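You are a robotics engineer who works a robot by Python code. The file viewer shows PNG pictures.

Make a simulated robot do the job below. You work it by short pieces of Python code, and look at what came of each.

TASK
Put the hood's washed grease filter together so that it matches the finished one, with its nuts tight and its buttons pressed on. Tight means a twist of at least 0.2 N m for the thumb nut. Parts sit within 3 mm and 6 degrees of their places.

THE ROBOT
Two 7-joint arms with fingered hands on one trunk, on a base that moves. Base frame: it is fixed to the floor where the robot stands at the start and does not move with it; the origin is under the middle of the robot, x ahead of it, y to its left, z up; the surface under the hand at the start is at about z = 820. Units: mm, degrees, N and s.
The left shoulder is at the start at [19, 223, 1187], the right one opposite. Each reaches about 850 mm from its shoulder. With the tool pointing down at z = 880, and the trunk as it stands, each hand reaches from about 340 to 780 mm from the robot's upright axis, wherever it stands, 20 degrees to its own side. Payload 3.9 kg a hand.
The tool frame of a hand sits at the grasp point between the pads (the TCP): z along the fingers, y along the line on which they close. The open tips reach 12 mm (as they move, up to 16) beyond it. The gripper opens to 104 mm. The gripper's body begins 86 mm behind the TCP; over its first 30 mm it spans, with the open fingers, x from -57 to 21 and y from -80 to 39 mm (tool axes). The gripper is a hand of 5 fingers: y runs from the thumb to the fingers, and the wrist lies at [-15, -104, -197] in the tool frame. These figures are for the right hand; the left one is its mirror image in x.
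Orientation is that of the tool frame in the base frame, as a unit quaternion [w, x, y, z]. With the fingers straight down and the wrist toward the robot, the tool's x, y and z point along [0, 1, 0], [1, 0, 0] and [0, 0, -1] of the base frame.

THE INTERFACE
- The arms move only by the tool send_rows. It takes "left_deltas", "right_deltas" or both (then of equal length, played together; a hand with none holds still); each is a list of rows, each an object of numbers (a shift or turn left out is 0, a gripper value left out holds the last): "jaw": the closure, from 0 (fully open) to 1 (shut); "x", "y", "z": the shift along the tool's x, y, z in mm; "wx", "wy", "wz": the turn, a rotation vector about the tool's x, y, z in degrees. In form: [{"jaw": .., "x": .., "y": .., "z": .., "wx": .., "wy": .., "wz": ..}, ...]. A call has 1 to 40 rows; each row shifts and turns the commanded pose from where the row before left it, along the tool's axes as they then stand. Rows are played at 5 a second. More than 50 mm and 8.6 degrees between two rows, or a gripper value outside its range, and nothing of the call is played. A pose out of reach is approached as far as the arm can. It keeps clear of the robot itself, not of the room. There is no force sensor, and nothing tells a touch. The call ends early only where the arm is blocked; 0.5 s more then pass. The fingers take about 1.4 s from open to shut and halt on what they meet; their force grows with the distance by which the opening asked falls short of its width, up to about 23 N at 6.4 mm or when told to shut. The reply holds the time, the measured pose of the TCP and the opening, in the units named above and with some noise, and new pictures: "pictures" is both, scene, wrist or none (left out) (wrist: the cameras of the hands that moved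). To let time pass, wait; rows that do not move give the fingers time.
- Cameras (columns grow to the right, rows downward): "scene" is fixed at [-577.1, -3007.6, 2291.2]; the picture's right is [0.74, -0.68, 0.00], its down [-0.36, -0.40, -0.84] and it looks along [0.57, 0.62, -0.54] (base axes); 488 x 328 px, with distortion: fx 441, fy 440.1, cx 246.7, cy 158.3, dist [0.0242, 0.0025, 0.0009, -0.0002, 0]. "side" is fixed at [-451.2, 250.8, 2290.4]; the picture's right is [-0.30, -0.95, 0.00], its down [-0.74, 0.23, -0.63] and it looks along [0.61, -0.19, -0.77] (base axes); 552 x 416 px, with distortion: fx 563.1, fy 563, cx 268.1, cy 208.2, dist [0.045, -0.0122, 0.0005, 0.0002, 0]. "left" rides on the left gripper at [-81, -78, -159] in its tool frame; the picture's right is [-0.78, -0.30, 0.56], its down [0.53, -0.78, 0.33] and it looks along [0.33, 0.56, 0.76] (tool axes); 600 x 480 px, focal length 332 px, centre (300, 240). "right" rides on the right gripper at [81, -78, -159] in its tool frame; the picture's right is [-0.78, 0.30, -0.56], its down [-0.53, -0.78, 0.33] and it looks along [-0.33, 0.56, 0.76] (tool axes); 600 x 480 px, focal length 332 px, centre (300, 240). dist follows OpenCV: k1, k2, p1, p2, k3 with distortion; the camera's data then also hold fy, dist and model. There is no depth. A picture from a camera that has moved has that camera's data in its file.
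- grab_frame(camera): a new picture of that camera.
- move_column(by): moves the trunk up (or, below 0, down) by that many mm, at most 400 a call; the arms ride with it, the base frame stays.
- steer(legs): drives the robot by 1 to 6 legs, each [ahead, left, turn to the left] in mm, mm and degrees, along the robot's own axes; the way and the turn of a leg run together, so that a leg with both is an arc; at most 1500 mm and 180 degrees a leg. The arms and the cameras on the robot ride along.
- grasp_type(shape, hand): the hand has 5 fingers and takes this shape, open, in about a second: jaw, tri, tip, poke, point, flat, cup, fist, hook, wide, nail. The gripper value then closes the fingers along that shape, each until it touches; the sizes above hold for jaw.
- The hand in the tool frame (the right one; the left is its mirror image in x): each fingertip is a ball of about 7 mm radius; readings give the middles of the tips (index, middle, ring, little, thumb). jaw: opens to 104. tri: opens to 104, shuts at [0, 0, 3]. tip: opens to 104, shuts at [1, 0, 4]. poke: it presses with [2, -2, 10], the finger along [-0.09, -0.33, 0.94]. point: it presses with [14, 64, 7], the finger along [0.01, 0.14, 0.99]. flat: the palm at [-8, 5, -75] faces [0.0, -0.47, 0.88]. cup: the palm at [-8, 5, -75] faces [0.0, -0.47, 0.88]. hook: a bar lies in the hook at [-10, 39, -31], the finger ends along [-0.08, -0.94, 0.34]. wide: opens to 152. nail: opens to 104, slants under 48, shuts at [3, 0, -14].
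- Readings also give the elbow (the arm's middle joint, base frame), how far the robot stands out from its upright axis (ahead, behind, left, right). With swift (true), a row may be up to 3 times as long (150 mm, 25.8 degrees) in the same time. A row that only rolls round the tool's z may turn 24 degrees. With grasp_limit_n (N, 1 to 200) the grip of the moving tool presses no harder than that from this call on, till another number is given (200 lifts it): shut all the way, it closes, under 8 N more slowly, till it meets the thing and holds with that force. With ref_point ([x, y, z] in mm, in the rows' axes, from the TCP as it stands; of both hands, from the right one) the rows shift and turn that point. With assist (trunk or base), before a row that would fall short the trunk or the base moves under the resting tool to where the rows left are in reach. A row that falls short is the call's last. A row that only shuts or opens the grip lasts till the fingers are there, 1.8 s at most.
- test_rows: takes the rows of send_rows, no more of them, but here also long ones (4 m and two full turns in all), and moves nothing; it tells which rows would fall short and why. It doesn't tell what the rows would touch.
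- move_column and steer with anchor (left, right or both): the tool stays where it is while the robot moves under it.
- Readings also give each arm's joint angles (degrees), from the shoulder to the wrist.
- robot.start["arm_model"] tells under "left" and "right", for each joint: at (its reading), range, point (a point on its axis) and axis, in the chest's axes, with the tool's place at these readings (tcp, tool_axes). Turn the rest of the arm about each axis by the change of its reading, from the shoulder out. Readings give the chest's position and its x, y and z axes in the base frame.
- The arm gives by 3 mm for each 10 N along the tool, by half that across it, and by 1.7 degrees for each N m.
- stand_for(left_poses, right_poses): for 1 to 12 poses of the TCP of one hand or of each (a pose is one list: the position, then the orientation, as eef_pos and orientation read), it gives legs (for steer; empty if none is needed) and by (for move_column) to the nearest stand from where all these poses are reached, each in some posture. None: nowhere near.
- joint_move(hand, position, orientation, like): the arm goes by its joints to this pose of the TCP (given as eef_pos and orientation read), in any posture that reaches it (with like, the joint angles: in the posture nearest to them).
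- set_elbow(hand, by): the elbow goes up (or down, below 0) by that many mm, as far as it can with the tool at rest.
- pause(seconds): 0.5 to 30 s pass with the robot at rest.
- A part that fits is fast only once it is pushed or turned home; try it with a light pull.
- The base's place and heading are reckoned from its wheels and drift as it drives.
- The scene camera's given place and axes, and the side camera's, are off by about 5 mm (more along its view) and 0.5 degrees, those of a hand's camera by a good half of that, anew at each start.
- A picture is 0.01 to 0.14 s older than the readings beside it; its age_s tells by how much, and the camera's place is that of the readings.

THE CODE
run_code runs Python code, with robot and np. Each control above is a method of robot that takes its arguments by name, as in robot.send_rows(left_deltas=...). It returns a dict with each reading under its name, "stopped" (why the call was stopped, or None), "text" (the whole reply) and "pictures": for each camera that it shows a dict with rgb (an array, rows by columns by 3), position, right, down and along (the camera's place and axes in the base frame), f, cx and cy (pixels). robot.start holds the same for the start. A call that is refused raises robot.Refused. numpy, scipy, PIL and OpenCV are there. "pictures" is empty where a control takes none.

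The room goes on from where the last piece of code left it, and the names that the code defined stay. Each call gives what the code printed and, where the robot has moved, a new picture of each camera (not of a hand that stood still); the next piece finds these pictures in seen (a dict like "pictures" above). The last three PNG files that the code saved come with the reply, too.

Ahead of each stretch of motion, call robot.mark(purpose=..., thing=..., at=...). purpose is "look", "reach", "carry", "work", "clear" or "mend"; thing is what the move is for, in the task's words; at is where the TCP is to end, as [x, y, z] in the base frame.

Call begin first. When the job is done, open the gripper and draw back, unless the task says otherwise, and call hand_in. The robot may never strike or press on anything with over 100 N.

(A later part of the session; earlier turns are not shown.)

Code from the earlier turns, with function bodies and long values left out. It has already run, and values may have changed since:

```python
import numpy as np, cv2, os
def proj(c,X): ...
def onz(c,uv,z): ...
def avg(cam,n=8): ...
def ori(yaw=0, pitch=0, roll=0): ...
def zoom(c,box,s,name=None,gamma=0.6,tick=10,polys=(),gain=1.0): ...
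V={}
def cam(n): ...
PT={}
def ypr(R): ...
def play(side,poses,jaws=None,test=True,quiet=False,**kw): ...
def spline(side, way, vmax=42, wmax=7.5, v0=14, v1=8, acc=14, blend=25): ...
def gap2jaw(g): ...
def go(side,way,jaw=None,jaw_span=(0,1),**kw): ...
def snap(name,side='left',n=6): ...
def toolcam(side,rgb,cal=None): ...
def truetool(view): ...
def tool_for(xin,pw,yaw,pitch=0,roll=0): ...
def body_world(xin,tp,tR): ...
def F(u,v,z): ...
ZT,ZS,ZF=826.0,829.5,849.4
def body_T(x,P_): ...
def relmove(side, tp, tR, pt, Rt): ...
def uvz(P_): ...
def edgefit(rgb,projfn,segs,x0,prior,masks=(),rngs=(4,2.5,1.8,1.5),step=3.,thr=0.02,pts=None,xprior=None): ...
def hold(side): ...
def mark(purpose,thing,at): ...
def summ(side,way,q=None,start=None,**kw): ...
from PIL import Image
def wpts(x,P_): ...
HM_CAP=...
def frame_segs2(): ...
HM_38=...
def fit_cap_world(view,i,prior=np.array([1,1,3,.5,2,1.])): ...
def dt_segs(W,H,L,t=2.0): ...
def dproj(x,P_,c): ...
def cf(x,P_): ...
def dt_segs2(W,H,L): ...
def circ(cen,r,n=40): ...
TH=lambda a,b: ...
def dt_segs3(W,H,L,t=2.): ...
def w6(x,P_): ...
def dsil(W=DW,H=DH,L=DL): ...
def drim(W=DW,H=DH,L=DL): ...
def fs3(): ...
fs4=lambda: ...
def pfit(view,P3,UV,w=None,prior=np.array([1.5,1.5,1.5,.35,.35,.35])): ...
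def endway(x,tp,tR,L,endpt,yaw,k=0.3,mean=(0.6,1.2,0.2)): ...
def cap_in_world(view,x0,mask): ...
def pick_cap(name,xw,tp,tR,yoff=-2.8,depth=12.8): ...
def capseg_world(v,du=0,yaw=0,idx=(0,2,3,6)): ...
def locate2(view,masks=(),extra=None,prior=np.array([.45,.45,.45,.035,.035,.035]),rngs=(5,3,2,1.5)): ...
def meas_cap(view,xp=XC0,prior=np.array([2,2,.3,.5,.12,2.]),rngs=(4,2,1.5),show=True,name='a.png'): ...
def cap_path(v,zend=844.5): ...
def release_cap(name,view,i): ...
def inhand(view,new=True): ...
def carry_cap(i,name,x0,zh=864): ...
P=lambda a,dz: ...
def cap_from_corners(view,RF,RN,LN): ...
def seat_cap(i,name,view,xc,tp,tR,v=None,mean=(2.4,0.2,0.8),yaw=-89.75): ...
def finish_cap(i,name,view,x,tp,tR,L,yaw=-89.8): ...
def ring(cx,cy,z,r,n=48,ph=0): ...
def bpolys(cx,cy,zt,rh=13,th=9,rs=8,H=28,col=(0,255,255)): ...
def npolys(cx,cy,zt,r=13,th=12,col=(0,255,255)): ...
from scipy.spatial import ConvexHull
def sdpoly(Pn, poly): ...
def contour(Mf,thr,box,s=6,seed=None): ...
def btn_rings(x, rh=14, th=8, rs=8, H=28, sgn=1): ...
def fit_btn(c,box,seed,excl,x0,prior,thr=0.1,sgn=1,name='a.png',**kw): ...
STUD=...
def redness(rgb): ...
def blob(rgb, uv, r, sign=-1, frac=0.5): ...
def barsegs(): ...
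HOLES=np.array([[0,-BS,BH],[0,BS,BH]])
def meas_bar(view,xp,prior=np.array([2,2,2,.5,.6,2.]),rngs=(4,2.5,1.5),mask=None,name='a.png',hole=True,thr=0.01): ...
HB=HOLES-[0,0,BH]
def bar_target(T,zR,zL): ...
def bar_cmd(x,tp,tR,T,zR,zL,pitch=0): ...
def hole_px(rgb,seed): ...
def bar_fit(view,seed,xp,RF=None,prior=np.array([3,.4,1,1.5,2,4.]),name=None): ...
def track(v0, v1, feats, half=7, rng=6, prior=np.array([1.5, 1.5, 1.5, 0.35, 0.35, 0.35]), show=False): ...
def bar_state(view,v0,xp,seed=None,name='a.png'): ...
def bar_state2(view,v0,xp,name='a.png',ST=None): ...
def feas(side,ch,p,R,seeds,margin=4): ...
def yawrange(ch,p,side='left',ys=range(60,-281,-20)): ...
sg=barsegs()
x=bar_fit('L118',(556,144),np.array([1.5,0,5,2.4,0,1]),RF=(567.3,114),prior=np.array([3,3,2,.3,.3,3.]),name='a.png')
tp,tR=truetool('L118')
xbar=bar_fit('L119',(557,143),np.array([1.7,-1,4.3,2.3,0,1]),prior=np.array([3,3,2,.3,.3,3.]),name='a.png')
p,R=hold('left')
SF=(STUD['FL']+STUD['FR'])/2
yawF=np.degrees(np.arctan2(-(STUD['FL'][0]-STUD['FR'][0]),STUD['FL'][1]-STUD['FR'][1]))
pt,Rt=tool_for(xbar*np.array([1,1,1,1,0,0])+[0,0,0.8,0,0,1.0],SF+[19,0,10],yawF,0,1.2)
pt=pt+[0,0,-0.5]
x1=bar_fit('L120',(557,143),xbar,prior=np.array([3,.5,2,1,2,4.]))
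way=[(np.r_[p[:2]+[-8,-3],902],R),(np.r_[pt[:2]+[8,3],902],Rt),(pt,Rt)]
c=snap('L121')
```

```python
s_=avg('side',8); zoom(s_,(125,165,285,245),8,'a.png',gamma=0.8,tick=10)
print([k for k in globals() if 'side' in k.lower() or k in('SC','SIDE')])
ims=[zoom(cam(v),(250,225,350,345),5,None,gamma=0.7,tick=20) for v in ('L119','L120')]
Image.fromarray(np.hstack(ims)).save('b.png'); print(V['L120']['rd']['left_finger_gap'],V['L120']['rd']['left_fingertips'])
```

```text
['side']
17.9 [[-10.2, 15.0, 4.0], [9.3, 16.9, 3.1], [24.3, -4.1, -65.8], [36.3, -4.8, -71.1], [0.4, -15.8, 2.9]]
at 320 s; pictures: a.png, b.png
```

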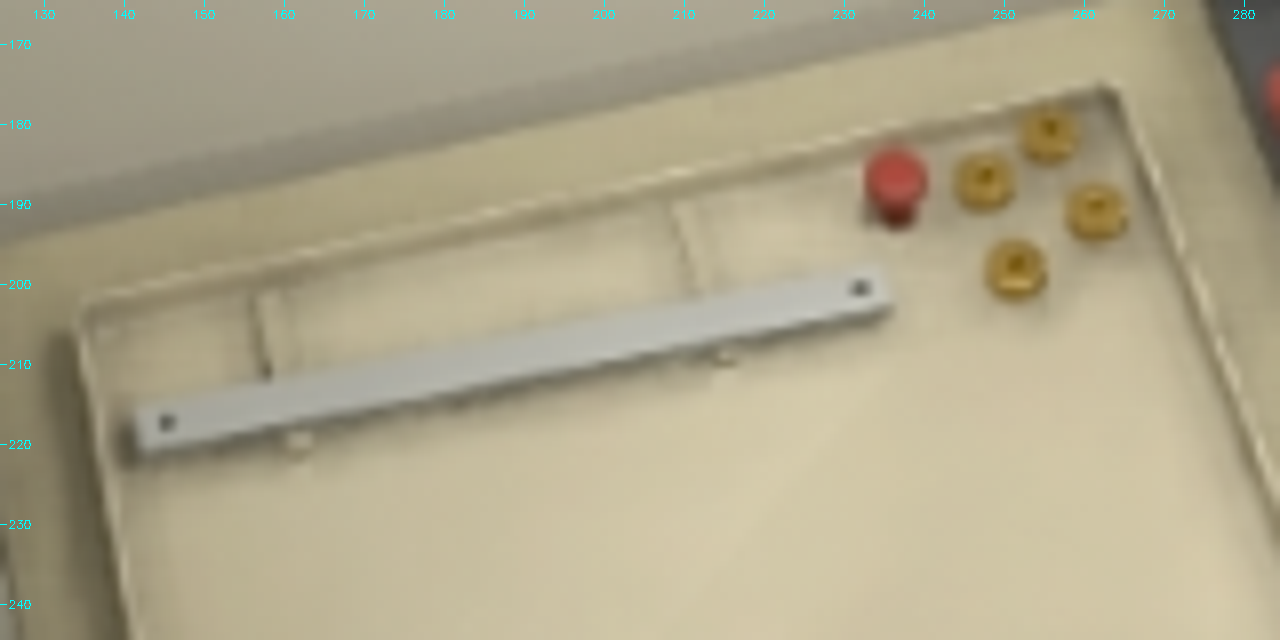

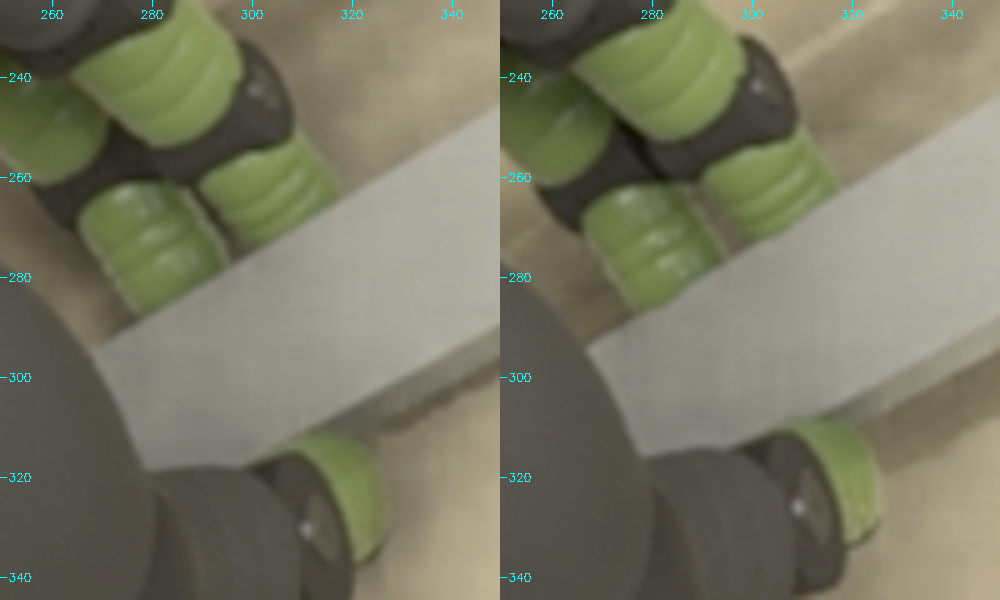

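```python
cs=avg('side',4)
def sidefix(uv,z): return onz(cs,uv,z)
off=np.mean([PT[k]-sidefix(u,843.5) for k,u in (('n1',(251.7,197.3)),('n2',(247.8,186.6)),('n3',(261.4,190.1)),('n4',(255.6,180.2)))],0); print(off.round(1))
hL,hR=sidefix((145.3,217.2),844)+off,sidefix((232.1,200.4),844)+off; print(hL.round(1),hR.round(1),np.linalg.norm(hL-hR))
m=(hL+hR)/2; yw=np.degrees(np.arctan2(-(hL-hR)[0],(hL-hR)[1])); print(m,yw)
p,R=hold('left'); Rt=ori(yw,-1.2); pt=np.r_[m[:2]+[1,-1.5],864]
way=[(p+[3,8,18],R),(np.r_[pt[:2],900],Rt),(pt,Rt)]
summ('left',way)
mark('mend','clamp bar',np.r_[pt[:2],841])
r=go('left',way,jaw=gap2jaw(36),jaw_span=(0.1,0.6),v0=12,acc=10,v1=7,vmax=42,blend=[8,18])
c=snap('L122'); zoom(c,(150,80,600,430),2.7,'a.png',gamma=0.9,tick=20)
```

```text
[ 5.5 -1.4  0. ]
[770.1 292.4 844. ] [755.5   2.8 844. ] 289.98971280314254
[762.79399778 147.56578678 844.00558987] -2.9012109241259676
rows 16 max y 138.0 end [ 356.  128. 1040.] clear wall,table,chest [143.  38.  93.] jm 16.0 err 0.0 [ 19.  60.  13.  53.  53. -58.  -9.]
t 324.5 stop None | cmd [763.8 146.1 864. ] [-2.9 -1.2  0. ] | cam-tcp [763.1 146.4 866.6] [-3.01 -1.11 -0.  ] | read [763.7, 147.2, 865.0] gap 36.8
   q [18.7, 60.0, 14.2, 54.4, 52.5, -58.8, -8.4] elbow [353.0, 127.4, 1041.1] chest z 1188.4 tips [[-8.4, 25.5, 4.2], [9.0, 25.0, 3.6], [24.9, -7.0, -55.9], [36.1, -7.3, -61.6], [1.0, -26.2, 3.1]]
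   !! left joints allow a turn about the tool's z of [30.0, -90.0]
at 325 s; pictures: scene, left, side, a.png
```

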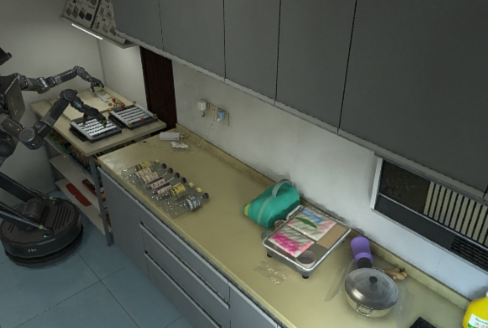

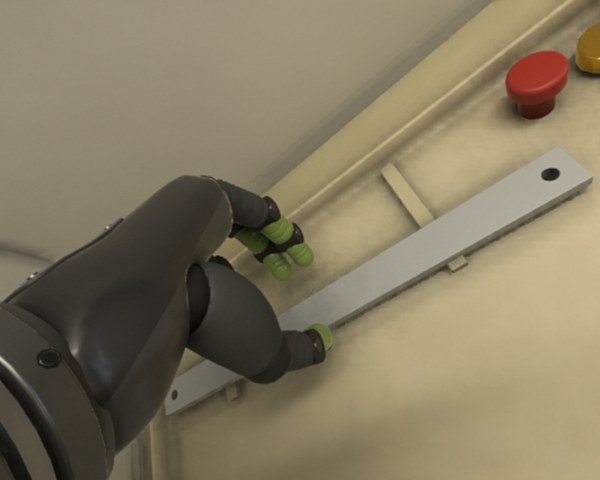

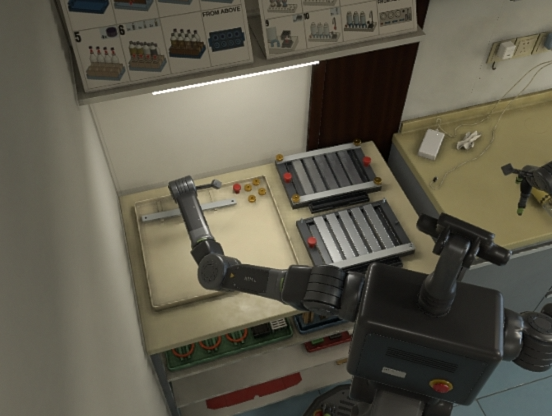

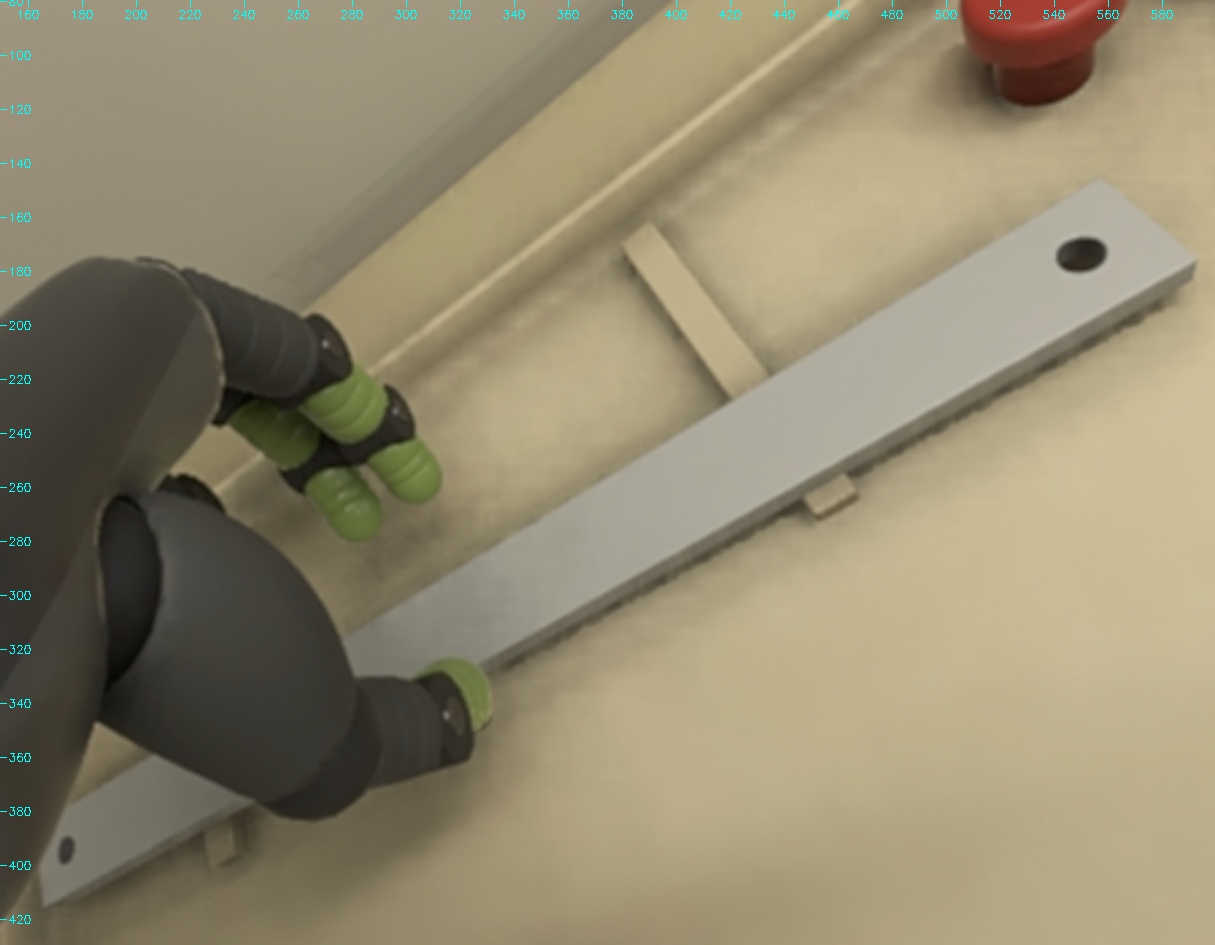

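```python
tc=toolcam('left',V['L122']['rgb']); f=lambda x,P_:proj(tc,body_T(x,P_))
a,_=blob(tc['rgb'],(550,174),13,frac=0.4); b,_=blob(tc['rgb'],(174,394),7,frac=0.4)
xf,info=edgefit(tc['rgb'],f,[sg[0],sg[1],sg[3],sg[4]],np.array([3,-3,28,1.1,0,0]),np.array([9,9,5,.3,.3,2.]),[HM_38],step=3,rngs=(2.5,1.5),pts=(HOLES,[a,b]),thr=0.01)
tp,tR=truetool('L122'); pw,a_=body_world(xf,tp,tR); print(xf.round(2),info,pw.round(1),a_.round(2))
pt_,Rt_=tool_for(np.array([1.9,-1.0,5.2,xf[3],xf[4],0.3]),pw,a_[0],a_[1],a_[2])
pt,Rt=relmove('left',tp,tR,pt_,Rt_); print(pt.round(1),ypr(Rt).round(2))
ps=spline('left',[(np.r_[pt[:2],852],Rt),(pt,Rt)],v0=6,acc=3,v1=3,vmax=8,blend=4)
r=play('left',ps,[gap2jaw(32)]*len(ps),quiet=True)
snap('L123',n=3); x=bar_fit('L123',(556,142),np.array([1.9,-1,5.2,1.2,0,0.3]),prior=np.array([3,3,2,.3,.3,3.]))
```

```text
[ 3.87 -3.46 28.8   1.16  0.25 -0.33] [(74, 0.06), (77, -0.05), (6, 0.03), (2, 0.03), [-0.1, 0.2, 0.1, 0.0]] [760.4 150.4 837.8] [-2.68  0.05  0.25]
[761.9 148.1 840.4] [-2.27 -1.2  -0.01]
hole [555.5 144.1] bar [ 1.28 -0.98  5.83  1.19  0.12  0.22] [(62, 0.01), (81, -0.0), (7, 0.07), [-0.2, 0.2]]
at 326 s; pictures: scene, left, side
```

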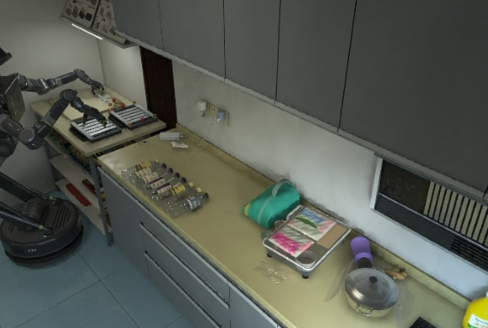

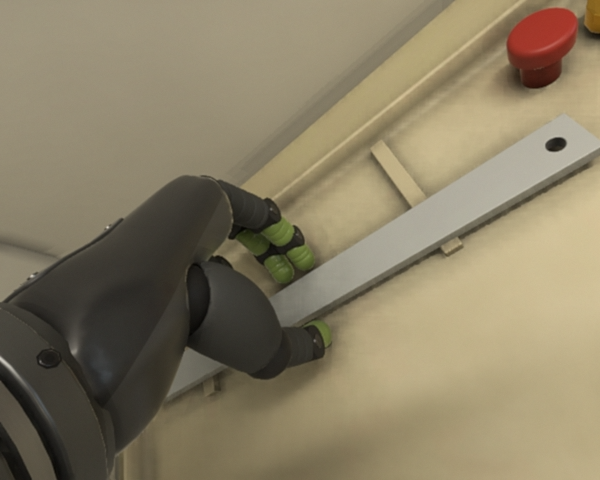

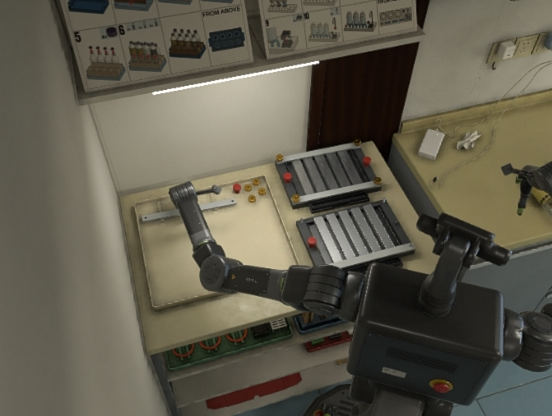

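```python
p,R=hold('left'); p=p+[0,-0.4,-0.8]
r=play('left',[(p,R),(p,R)],[None,1.0],grasp_limit_n=12); snap('L124',n=3)
xbar=bar_fit('L124',(555,142),np.array([1.6,-1.3,5,1.2,0,0.3]),prior=np.array([3,3,2,.3,.3,3.]))
mark('carry','clamp bar',SF+[0,0,-8])
r=go('left',[(p+[0,0,11],R)],v0=2.5,acc=1,v1=3,vmax=4); snap('L125',n=3)
x1=bar_fit('L125',(555,142),xbar,prior=np.array([3,.5,2,3,2,4.]))
r=robot.pause(seconds=1.5); LAST=r; print(r['left_finger_gap'],r['left_fingertips']); snap('L126',n=3)
x2=bar_fit('L126',(555,142),x1,prior=np.array([3,.5,2,3,2,4.]),name='a.png')
ims=[zoom(cam(v),(250,225,350,345),4,None,gamma=0.7,tick=20) for v in ('L124','L125','L126')]
Image.fromarray(np.hstack(ims)).save('b.png')
```

```text
t 327.3 stop None | cmd [761.9 147.7 839.6] [-2.3 -1.2 -0. ] | cam-tcp [761.7 148.5 841.3] [-2.52 -1.04  0.01] | read [763.1, 149.2, 841.4] gap 19.9
   q [18.4, 58.4, 14.0, 52.0, 52.2, -56.0, -9.6] elbow [356.5, 125.9, 1032.2] chest z 1188.4 tips [[-9.1, 15.5, 3.7], [9.3, 15.6, 4.4], [24.9, -7.0, -55.9], [35.8, -7.4, -62.2], [-0.5, -20.4, 3.4]]
   !! left joints allow a turn about the tool's z of [30.0, -90.0]
hole [556.7 144.2] bar [ 1.33 -2.26  5.03  1.16  0.09  0.01] [(67, -0.02), (82, 0.01), (6, 0.05), [-0.2, 0.2]]
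t 328.8 stop None | cmd [761.9 147.7 850.6] [-2.3 -1.2 -0. ] | cam-tcp [762.6 149.1 852.7] [-2.57 -1.03 -0.01] | read [762.9, 150.2, 853.0] gap 17.8
   q [18.3, 59.2, 14.3, 53.2, 52.3, -57.3, -8.8] elbow [354.0, 125.8, 1034.9] chest z 1188.4 tips [[-9.5, 14.5, 4.3], [9.4, 14.9, 4.4], [25.5, -5.1, -65.3], [36.4, -5.8, -70.0], [-0.8, -18.5, 2.9]]
   !! left joints allow a turn about the tool's z of [30.0, -90.0]
hole [550. 139.] bar [ 1.06 -2.12  4.77  1.49  0.52 -1.69] [(68, 0.0), (85, 0.0), (8, 0.04), [-0.1, 0.2]]
18.5 [[-9.5, 14.5, 4.3], [9.4, 14.9, 4.4], [24.4, -3.6, -64.7], [36.2, -4.7, -70.9], [0.7, -18.7, 2.7]]
hole [555.1 144. ] bar [ 1.25 -2.09  4.98  2.19  0.52 -0.26] [(65, 0.03), (81, 0.01), (7, 0.06), [0.1, 0.2]]
at 330 s; pictures: scene, left, side, a.png, b.png
```

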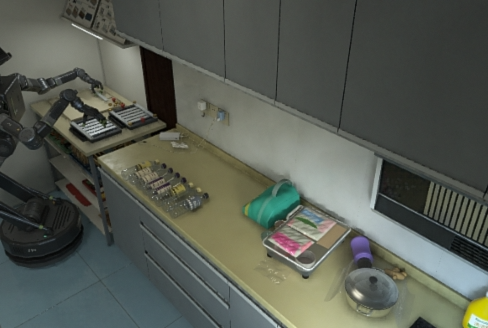

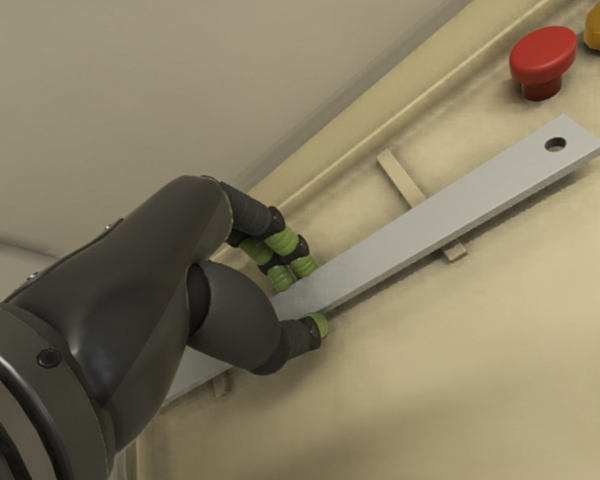

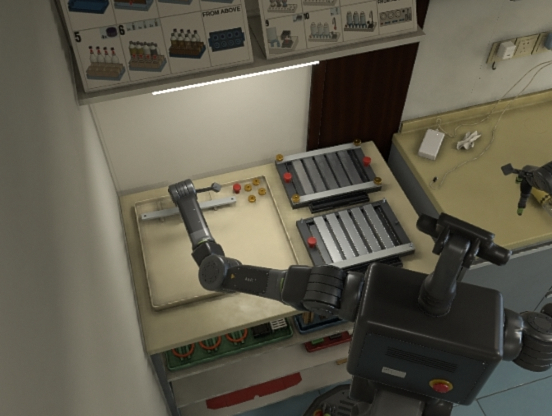

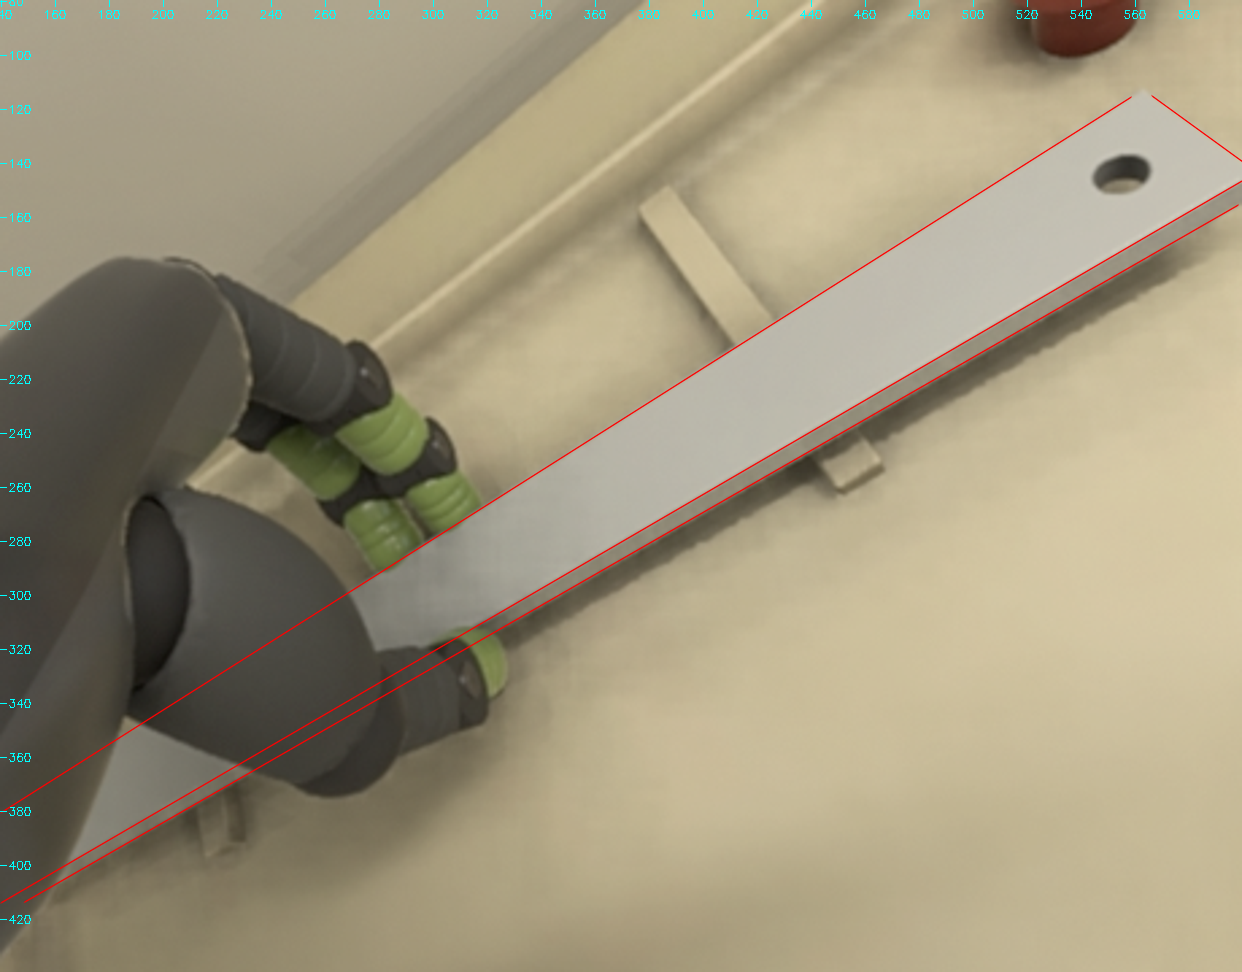

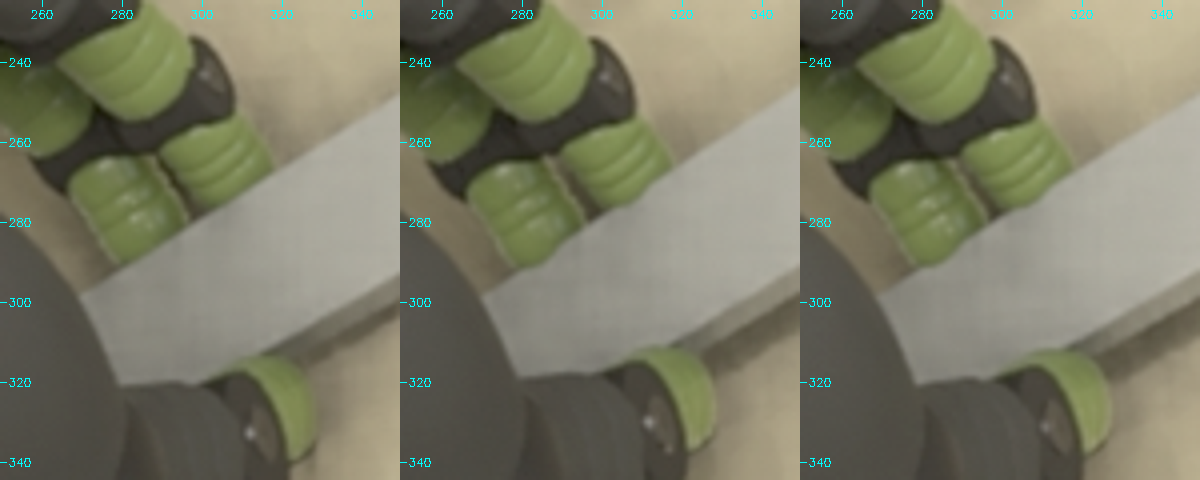

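```python
p,R=hold('left'); xbar=x2
pt,Rt=tool_for(np.array([1.2,-2.1,5,1.5,0.5,-0.6]),SF+[19,0,10],yawF,0,1.0); pt=pt+[-0.5,0,-0.5]; print(pt.round(1),ypr(Rt).round(2))
way=[(p+[-14,-3,22],R),(np.array([650,20,890.]),Rt),(np.r_[pt[0]+3,-140,891],Rt),(np.r_[pt[0]+1,pt[1]+25,890],Rt),(pt,Rt)]
summ('left',way,blend=[12,60,60,10])
r=go('left',way,v0=4,acc=5,v1=3,vmax=30,blend=[12,60,60,10])
c=snap('L127'); zoom(c,(0,0,600,480),2,'c.png',gamma=0.7,tick=50)
zoom(c,(490,85,600,220),8,'a.png',gamma=0.7,tick=10); zoom(c,(145,335,265,450),9,'b.png',gamma=0.7,tick=10)
```

```text
[ 614.8 -333.9  885.3] [-0.84 -1.49  0.51]
rows 16 max y 163.0 end [377. -74. 956.] clear wall,table,chest [144.  40.  97.] jm 18.0 err 0.0 [ 39.  24. -28.  96.   5. -97.  54.]
t 336.1 stop None | cmd [ 614.8 -333.9  885.3] [-0.8 -1.5  0.5] | cam-tcp [ 614.  -335.2  885.5] [-0.75 -1.69  0.52] | read [614.9, -333.5, 885.6] gap 18.4
   q [37.2, 22.9, -25.2, 97.1, 3.3, -97.1, 51.2] elbow [370.3, -80.3, 951.8] chest z 1187.5 tips [[-9.5, 14.5, 4.3], [8.0, 15.5, 4.3], [24.4, -3.6, -64.7], [36.2, -4.7, -70.9], [0.7, -18.7, 2.7]]
   !! left joints allow a turn about the tool's z of [160.0, -120.0]
at 336 s; pictures: scene, left, side, c.png, a.png, b.png
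```

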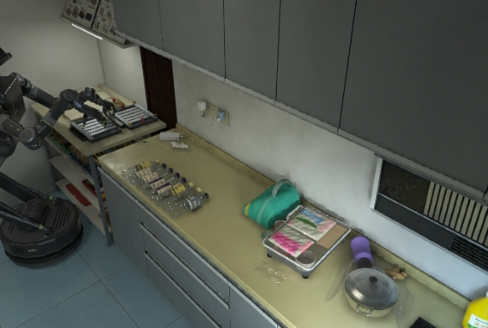

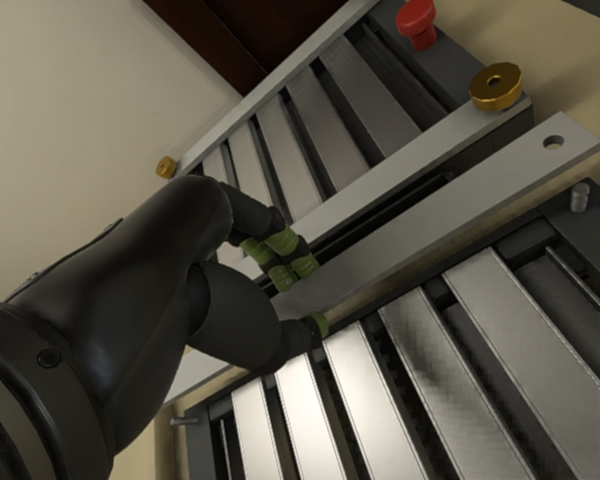

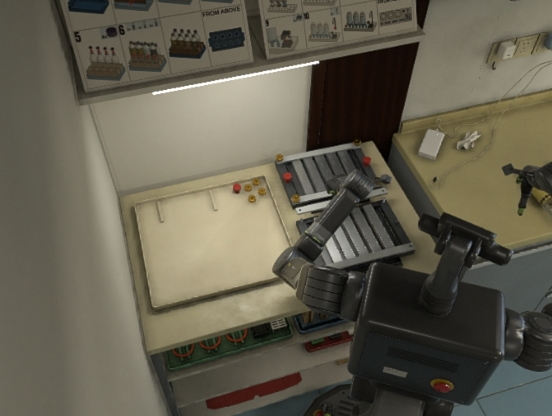

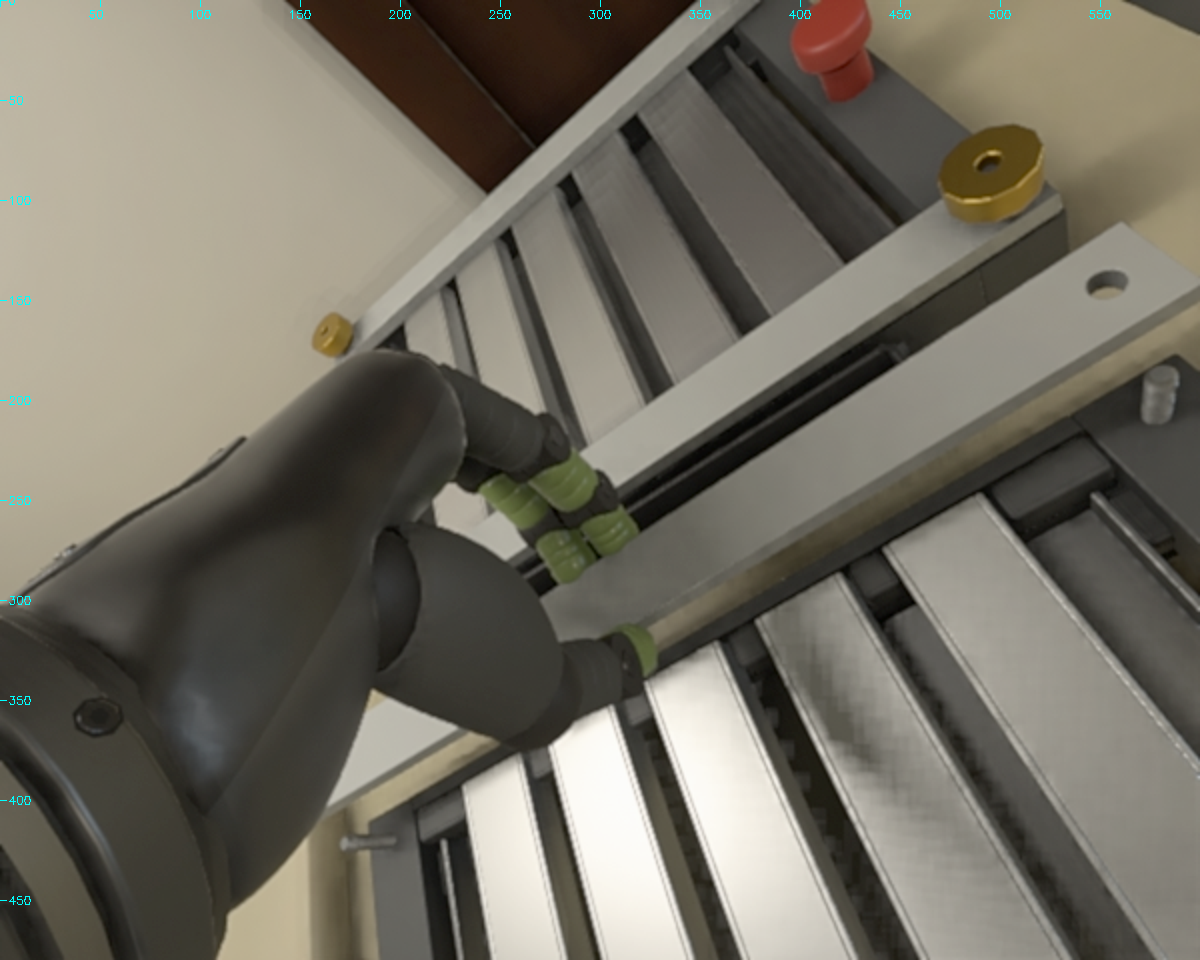

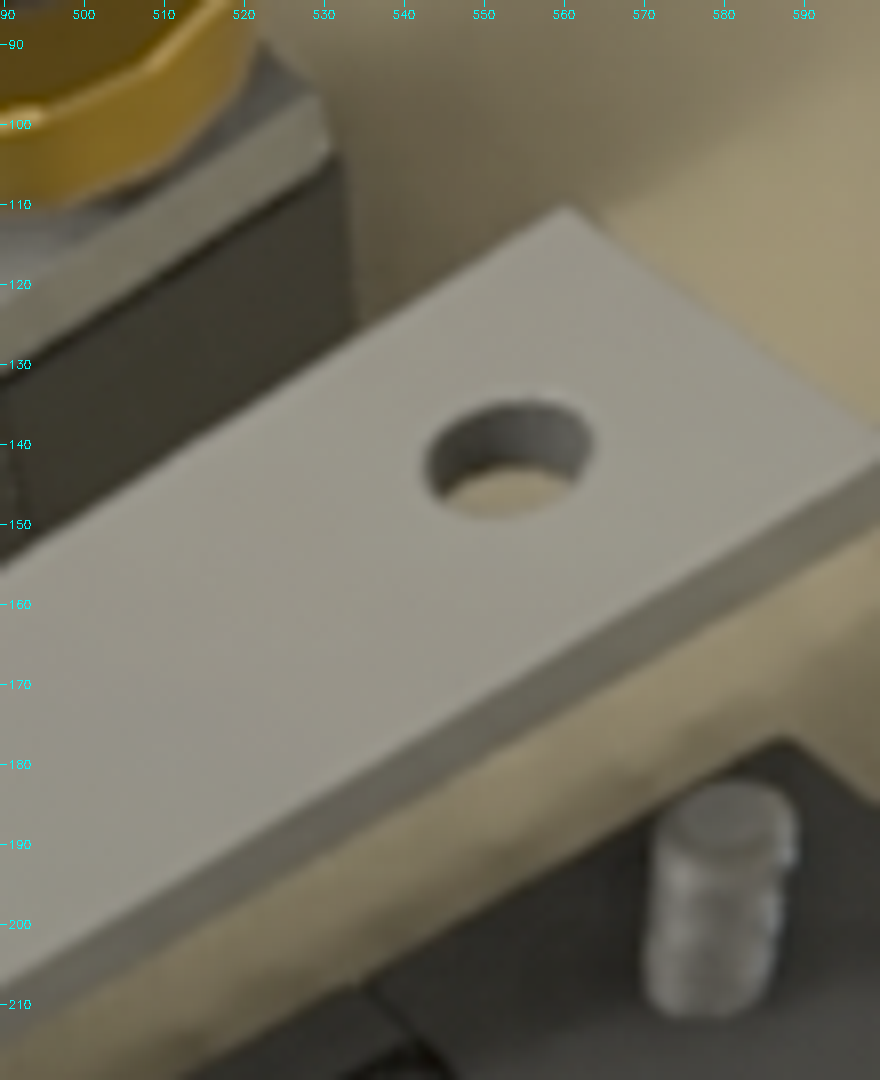

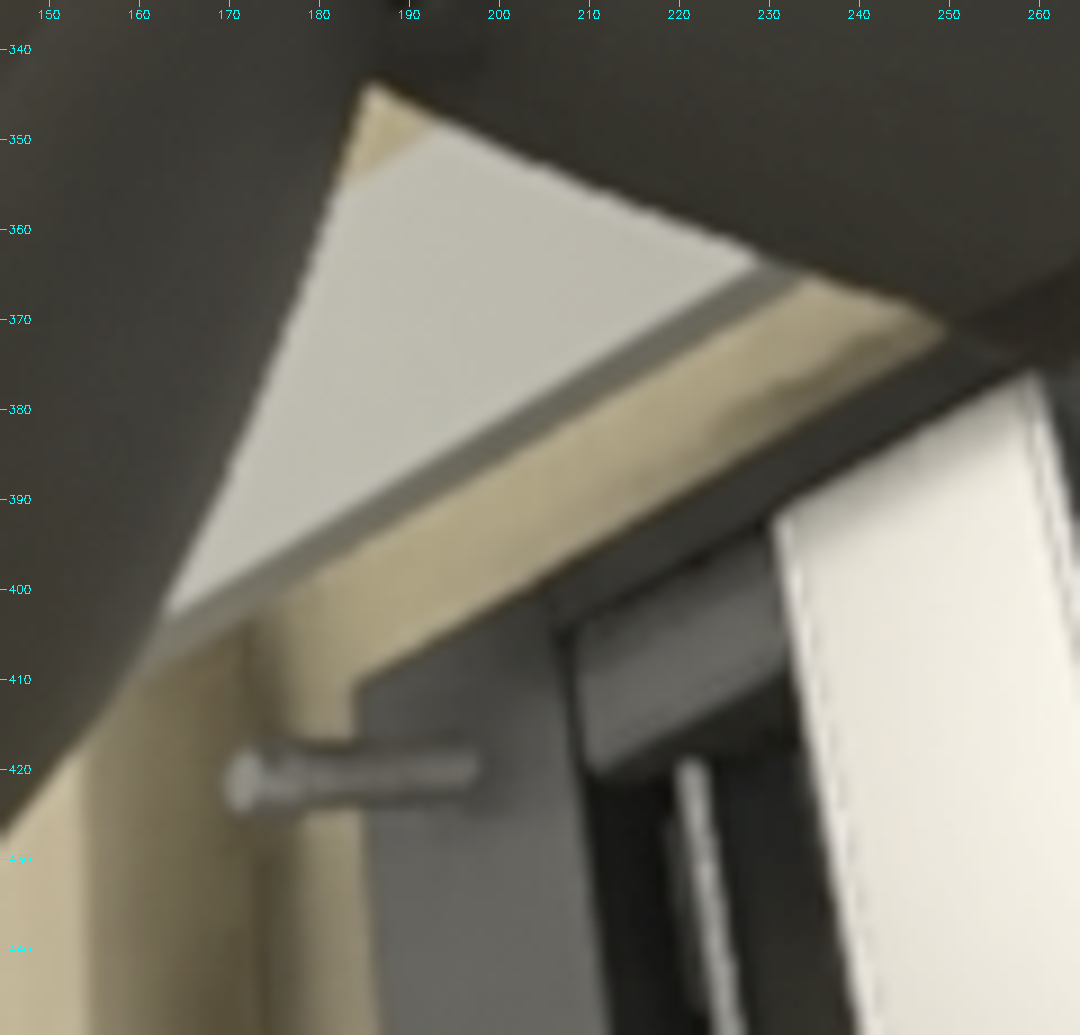

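```python
def hole_px(rgb,seed):
    # outline of the hole against the bar's plain top
    f=rgb.astype(float); x0,y0=int(seed[0])-15,int(seed[1])-12; sub=f[y0:y0+27,x0:x0+33]
    rim=np.median(np.r_[sub[0],sub[-1],sub[:,0],sub[:,-1]],0); g=f.mean(-1)
    d=np.maximum((rim.mean()-g)/rim.mean()/0.45,((f[...,0]-f[...,2])-(rim[0]-rim[2]))/16)
    Pn=contour(np.clip(d,0,1),0.5,(x0,y0,min(x0+33,600),y0+27),s=8,seed=seed); h=Pn[ConvexHull(Pn).vertices]
    e=cv2.fitEllipse(h.astype(np.float32)); print('ellipse',np.round(e[1],1)); return np.array(e[0])
xbar=bar_fit('L127',(552,138),np.array([1.2,-2.0,5,1.8,0.2,-0.8]),RF=(560.3,109.8),prior=np.array([3,.4,1,1.5,2,4.]),name='a.png')
P3=[STUD['FR'],STUD['FL'],np.r_[STUD['FL'][:2],ZF],np.r_[STUD['FR'][:2],ZF],F(109,-159.3,ZF),F(109,159.3,ZF),PT['fNR']]
UV=[(580.2,186.7),(171.6,421.4),(196,420.3),(577.7,206.8),(587.2,176.3),(184,410.5),(494.2,80)]
tp,tR=pfit('L127',P3,UV,w=[2,2,1,1,1,1,.5],prior=np.array([3,3,1.5,.35,.35,.35]))
print('holes',(body_T(xbar,HB)@tR.T+tp).round(2).tolist(),body_world(xbar,tp,tR))
c=cam('L127'); TF={'R':onz(c,UV[0],870.8)[:2],'L':onz(c,UV[1],870.8)[:2]}; print(TF)
```

```text
ellipse [14.4 21.9]
hole [553.  141.8] bar [ 0.85 -1.94  4.62  0.03  0.98 -1.15] [(63, -0.08), (85, 0.02), (7, 0.15), [-0.4, -0.1, -0.6, 0.2]]
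cam [-1.43  0.66 -0.18 -0.53 -0.14 -0.14] [[-0.0, 0.3], [0.5, -0.1], [-0.9, -0.4], [-0.1, 0.2], [0.7, -1.5], [-1.3, 0.6], [-2.4, 1.1]] 
 tool [ 615.2 -335.   886.4] [-1.21 -1.98  0.34] cmd-true [-0.4  1.1 -1. ]
holes [[613.46, -479.56, 878.45], [613.5, -188.63, 884.95]] (array([ 613.48086651, -334.09609535,  881.70190513]), array([-0.0503611 , -1.96861349,  1.28058123]))
{'R': array([ 593.92245969, -478.1938866 ]), 'L': array([ 595.00864543, -186.55834885])}
at 336 s; pictures: a.png
```

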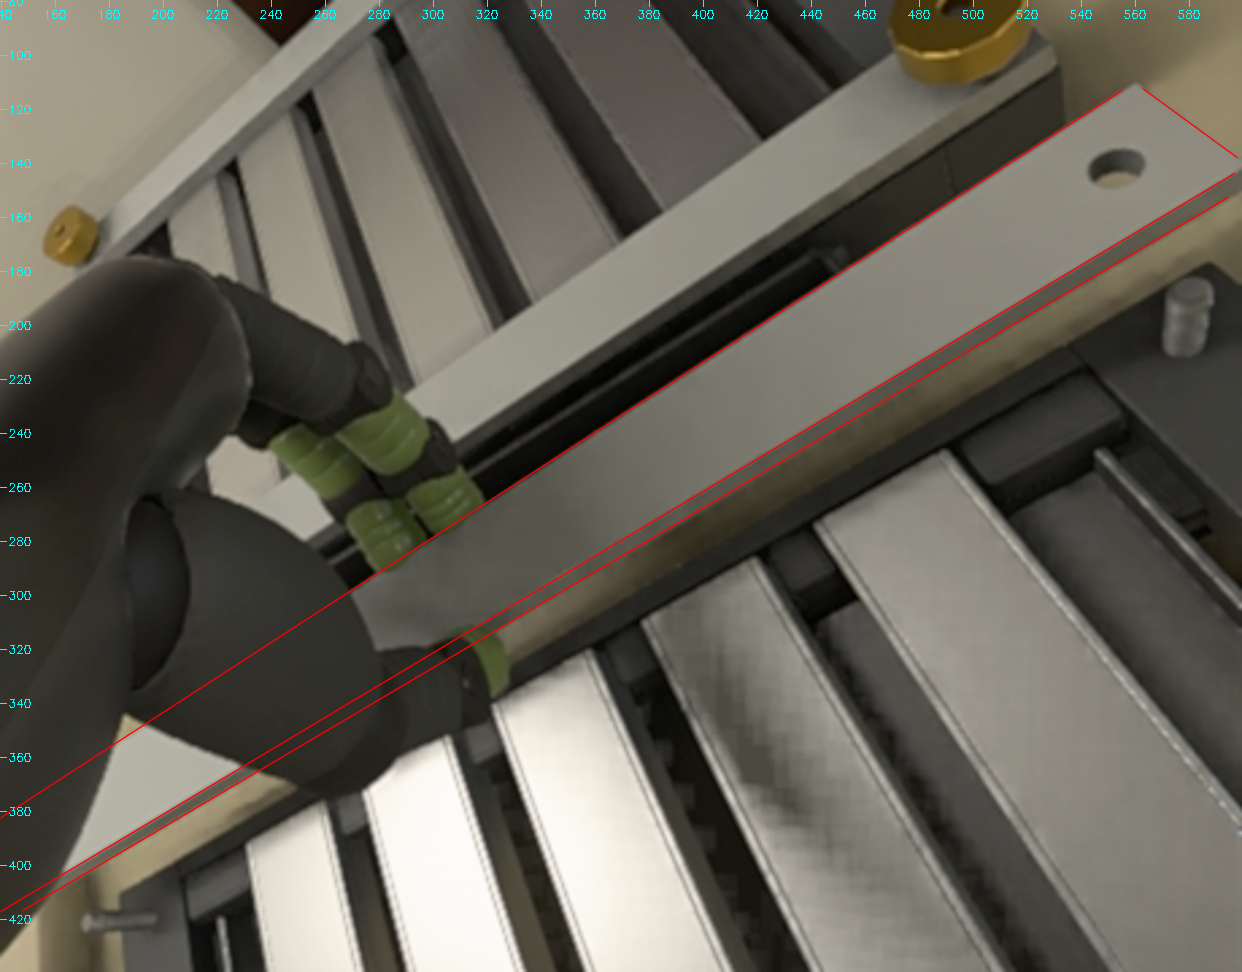

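```python
TF['L'][1]=-187.1
c=cam('L127')
FE=[onz(c,u,z) for u,z in [((494.2,80),875),((529,97),857),((474,100),866),((416,20),875),((424,47),850),((165,167),873),((345,35),852),((319,58),852),((285,85),852),((255,118),852),((384,158),855),((421,131),855),((338,192),855),((373,166),855),((492,133),849)]]
pt,Rt=bar_cmd(xbar,tp,tR,TF,872.6,881,pitch=-1.97); print(pt.round(1),ypr(Rt).round(2))
mark('carry','clamp bar',pt-[0,0,16])
r=go('left',[(pt+[3,0,1.5],Rt),(pt,Rt)],v0=3,acc=2,v1=1.5,vmax=6,blend=2)
def bar_state3(view,v0,xp,T,name='a.png',usehole=True):
    c=snap(view); tp,tR=track(v0,view,FE); tc=toolcam('left',V[view]['rgb']); f=lambda x,P_:proj(tc,body_T(x,P_)); sg=barsegs(); pr=np.array([1,.4,.7,1,2,4.])
    x,info=edgefit(tc['rgb'],f,[sg[i] for i in (0,1,3)],xp,pr*[.3,1,1,1,1,1],[HM_CAP],step=2.5,rngs=(9,6,4,3,2,1.5),thr=0.008)
    if usehole:
        u=f(x,HOLES[:1])[0]; ce=hole_px(tc['rgb'],(u[0],u[1]-3))
        x,info=edgefit(tc['rgb'],f,[sg[i] for i in (0,1,3)],x,pr,[HM_CAP],step=2.5,rngs=(3,2,1.5),thr=0.008,pts=(HOLES[:1],[ce]),xprior=xp)
    print('bar',x.round(2),info)
    H_=body_T(x,HB)@tR.T+tp; print('holes',H_.round(2).tolist(),body_world(x,tp,tR)[1].round(2),'\n  minus studs',(H_-[np.r_[T['R'],870.8],np.r_[T['L'],870.8]]).round(2).tolist())
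    c=cam(view); pol=[(ring(*T[k],870.8,3),(0,255,255)) for k in T]+[(ring(*T['L'],ZF,3),(0,255,0))]
    u=proj(c,body_T(x,HOLES[:1])@tR.T+tp)[0].astype(int); u[0]=min(u[0],560)
    Image.fromarray(np.hstack([zoom(c,(u[0]-25,u[1]-25,u[0]+25,u[1]+25),12,None,gamma=0.5,tick=10,polys=pol),zoom(c,(145,355,220,430),8,None,gamma=0.6,tick=10,polys=pol)])).save(name)
    return x,tp,tR,H_
xbar,tp,tR,H_=bar_state3('L128','L127',xbar,TF)
```

```text
[ 595.8 -332.5  880.4] [-1.   -1.49  0.88]
t 337.5 stop None | cmd [ 595.8 -332.5  880.4] [-1.  -1.5  0.9] | cam-tcp [ 596.2 -332.9  880.7] [-0.83 -1.61  1.24] | read [596.3, -332.0, 881.2] gap 18.0
   q [35.7, 23.6, -26.9, 100.4, 3.0, -99.2, 53.1] elbow [366.8, -72.5, 942.4] chest z 1187.0 tips [[-9.5, 14.5, 4.3], [9.2, 13.7, 2.7], [24.4, -3.6, -64.7], [36.2, -4.7, -70.9], [0.1, -20.7, 3.4]]
   !! left joints allow a turn about the tool's z of [210.0, -150.0]
tracked 14 of 15 rms 0.2 max 0.5 tool [ 597.13 -332.97  880.11] [-1.24 -2.1   0.96] cmd-true [-1.3  0.5  0.3]
ellipse [14.6 21.6]
bar [ 0.83 -2.6   4.89 -1.09  1.59 -1.81] [(68, -0.12), (85, 0.02), (8, 0.0), [-0.1, 0.0]]
holes [[596.45, -477.36, 868.88], [593.01, -186.65, 881.41]] [ 0.54 -3.25  2.47] 
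  minus studs [[2.52, 0.84, -1.92], [-2.0, 0.45, 10.61]]
at 337 s; pictures: scene, left, side, a.png
```

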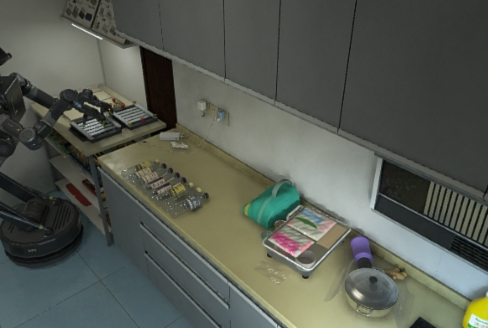

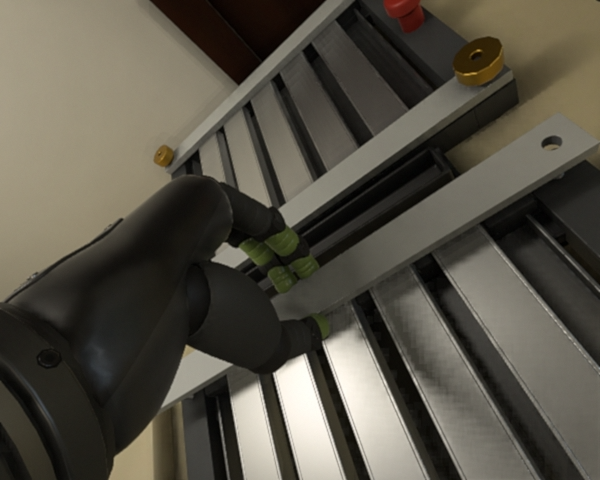

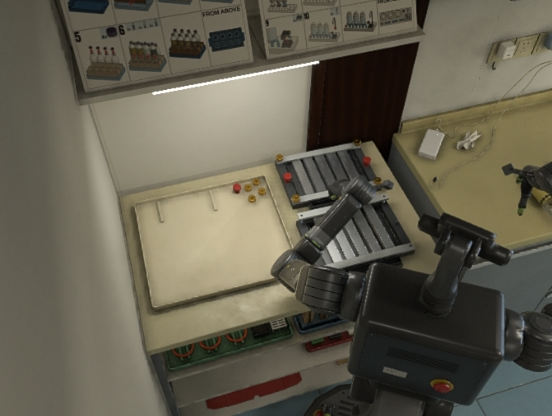

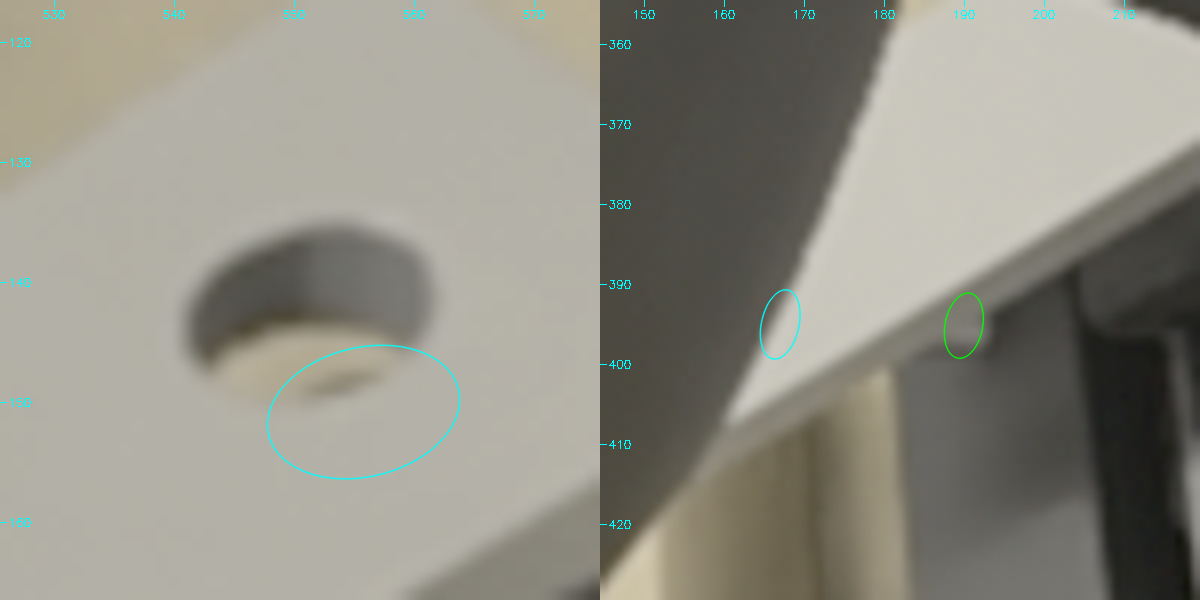

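```python
p,R=hold('left'); y_,pi_,ro_=ypr(R)
ps=[(p+[-0.1,-0.9,0],ori(y_-0.2,pi_,ro_)),(p+[-0.2,-1.5,-0.2],ori(y_-0.4,pi_,ro_+0.1)),(p+[-0.2,-1.9,-0.5],ori(y_-0.5,pi_,ro_+0.2))]
r=play('left',ps)
xbar,tp,tR,H_=bar_state3('L129','L127',xbar,TF)
```

```text
t 338.4 stop None | cmd [ 595.6 -334.4  879.9] [-1.5 -1.5  1.1] | cam-tcp [ 595.2 -334.7  879.4] [-1.27 -1.55  1.24] | read [597.4, -333.9, 878.4] gap 18.0
   q [35.8, 23.4, -27.1, 100.2, 3.1, -99.0, 52.9] elbow [364.6, -72.0, 944.5] chest z 1187.0 tips [[-9.5, 14.5, 4.3], [9.2, 13.7, 2.7], [24.4, -3.6, -64.7], [36.2, -4.7, -70.9], [0.1, -20.7, 3.4]]
   !! left joints allow a turn about the tool's z of [190.0, -150.0]
tracked 14 of 15 rms 0.2 max 0.5 tool [ 596.38 -335.28  880.09] [-1.75 -2.01  1.  ] cmd-true [-0.8  0.9 -0.2]
ellipse [14.4 21.4]
bar [ 0.87 -2.61  4.9  -1.15  1.84 -1.9 ] [(67, -0.01), (85, -0.01), (8, 0.12), [-0.1, -0.0]]
holes [[594.65, -479.58, 868.15], [593.3, -188.92, 882.08]] [ 0.11 -3.22  2.75] 
  minus studs [[0.72, -1.39, -2.65], [-1.71, -1.82, 11.28]]
at 338 s; pictures: scene, side, a.png
```

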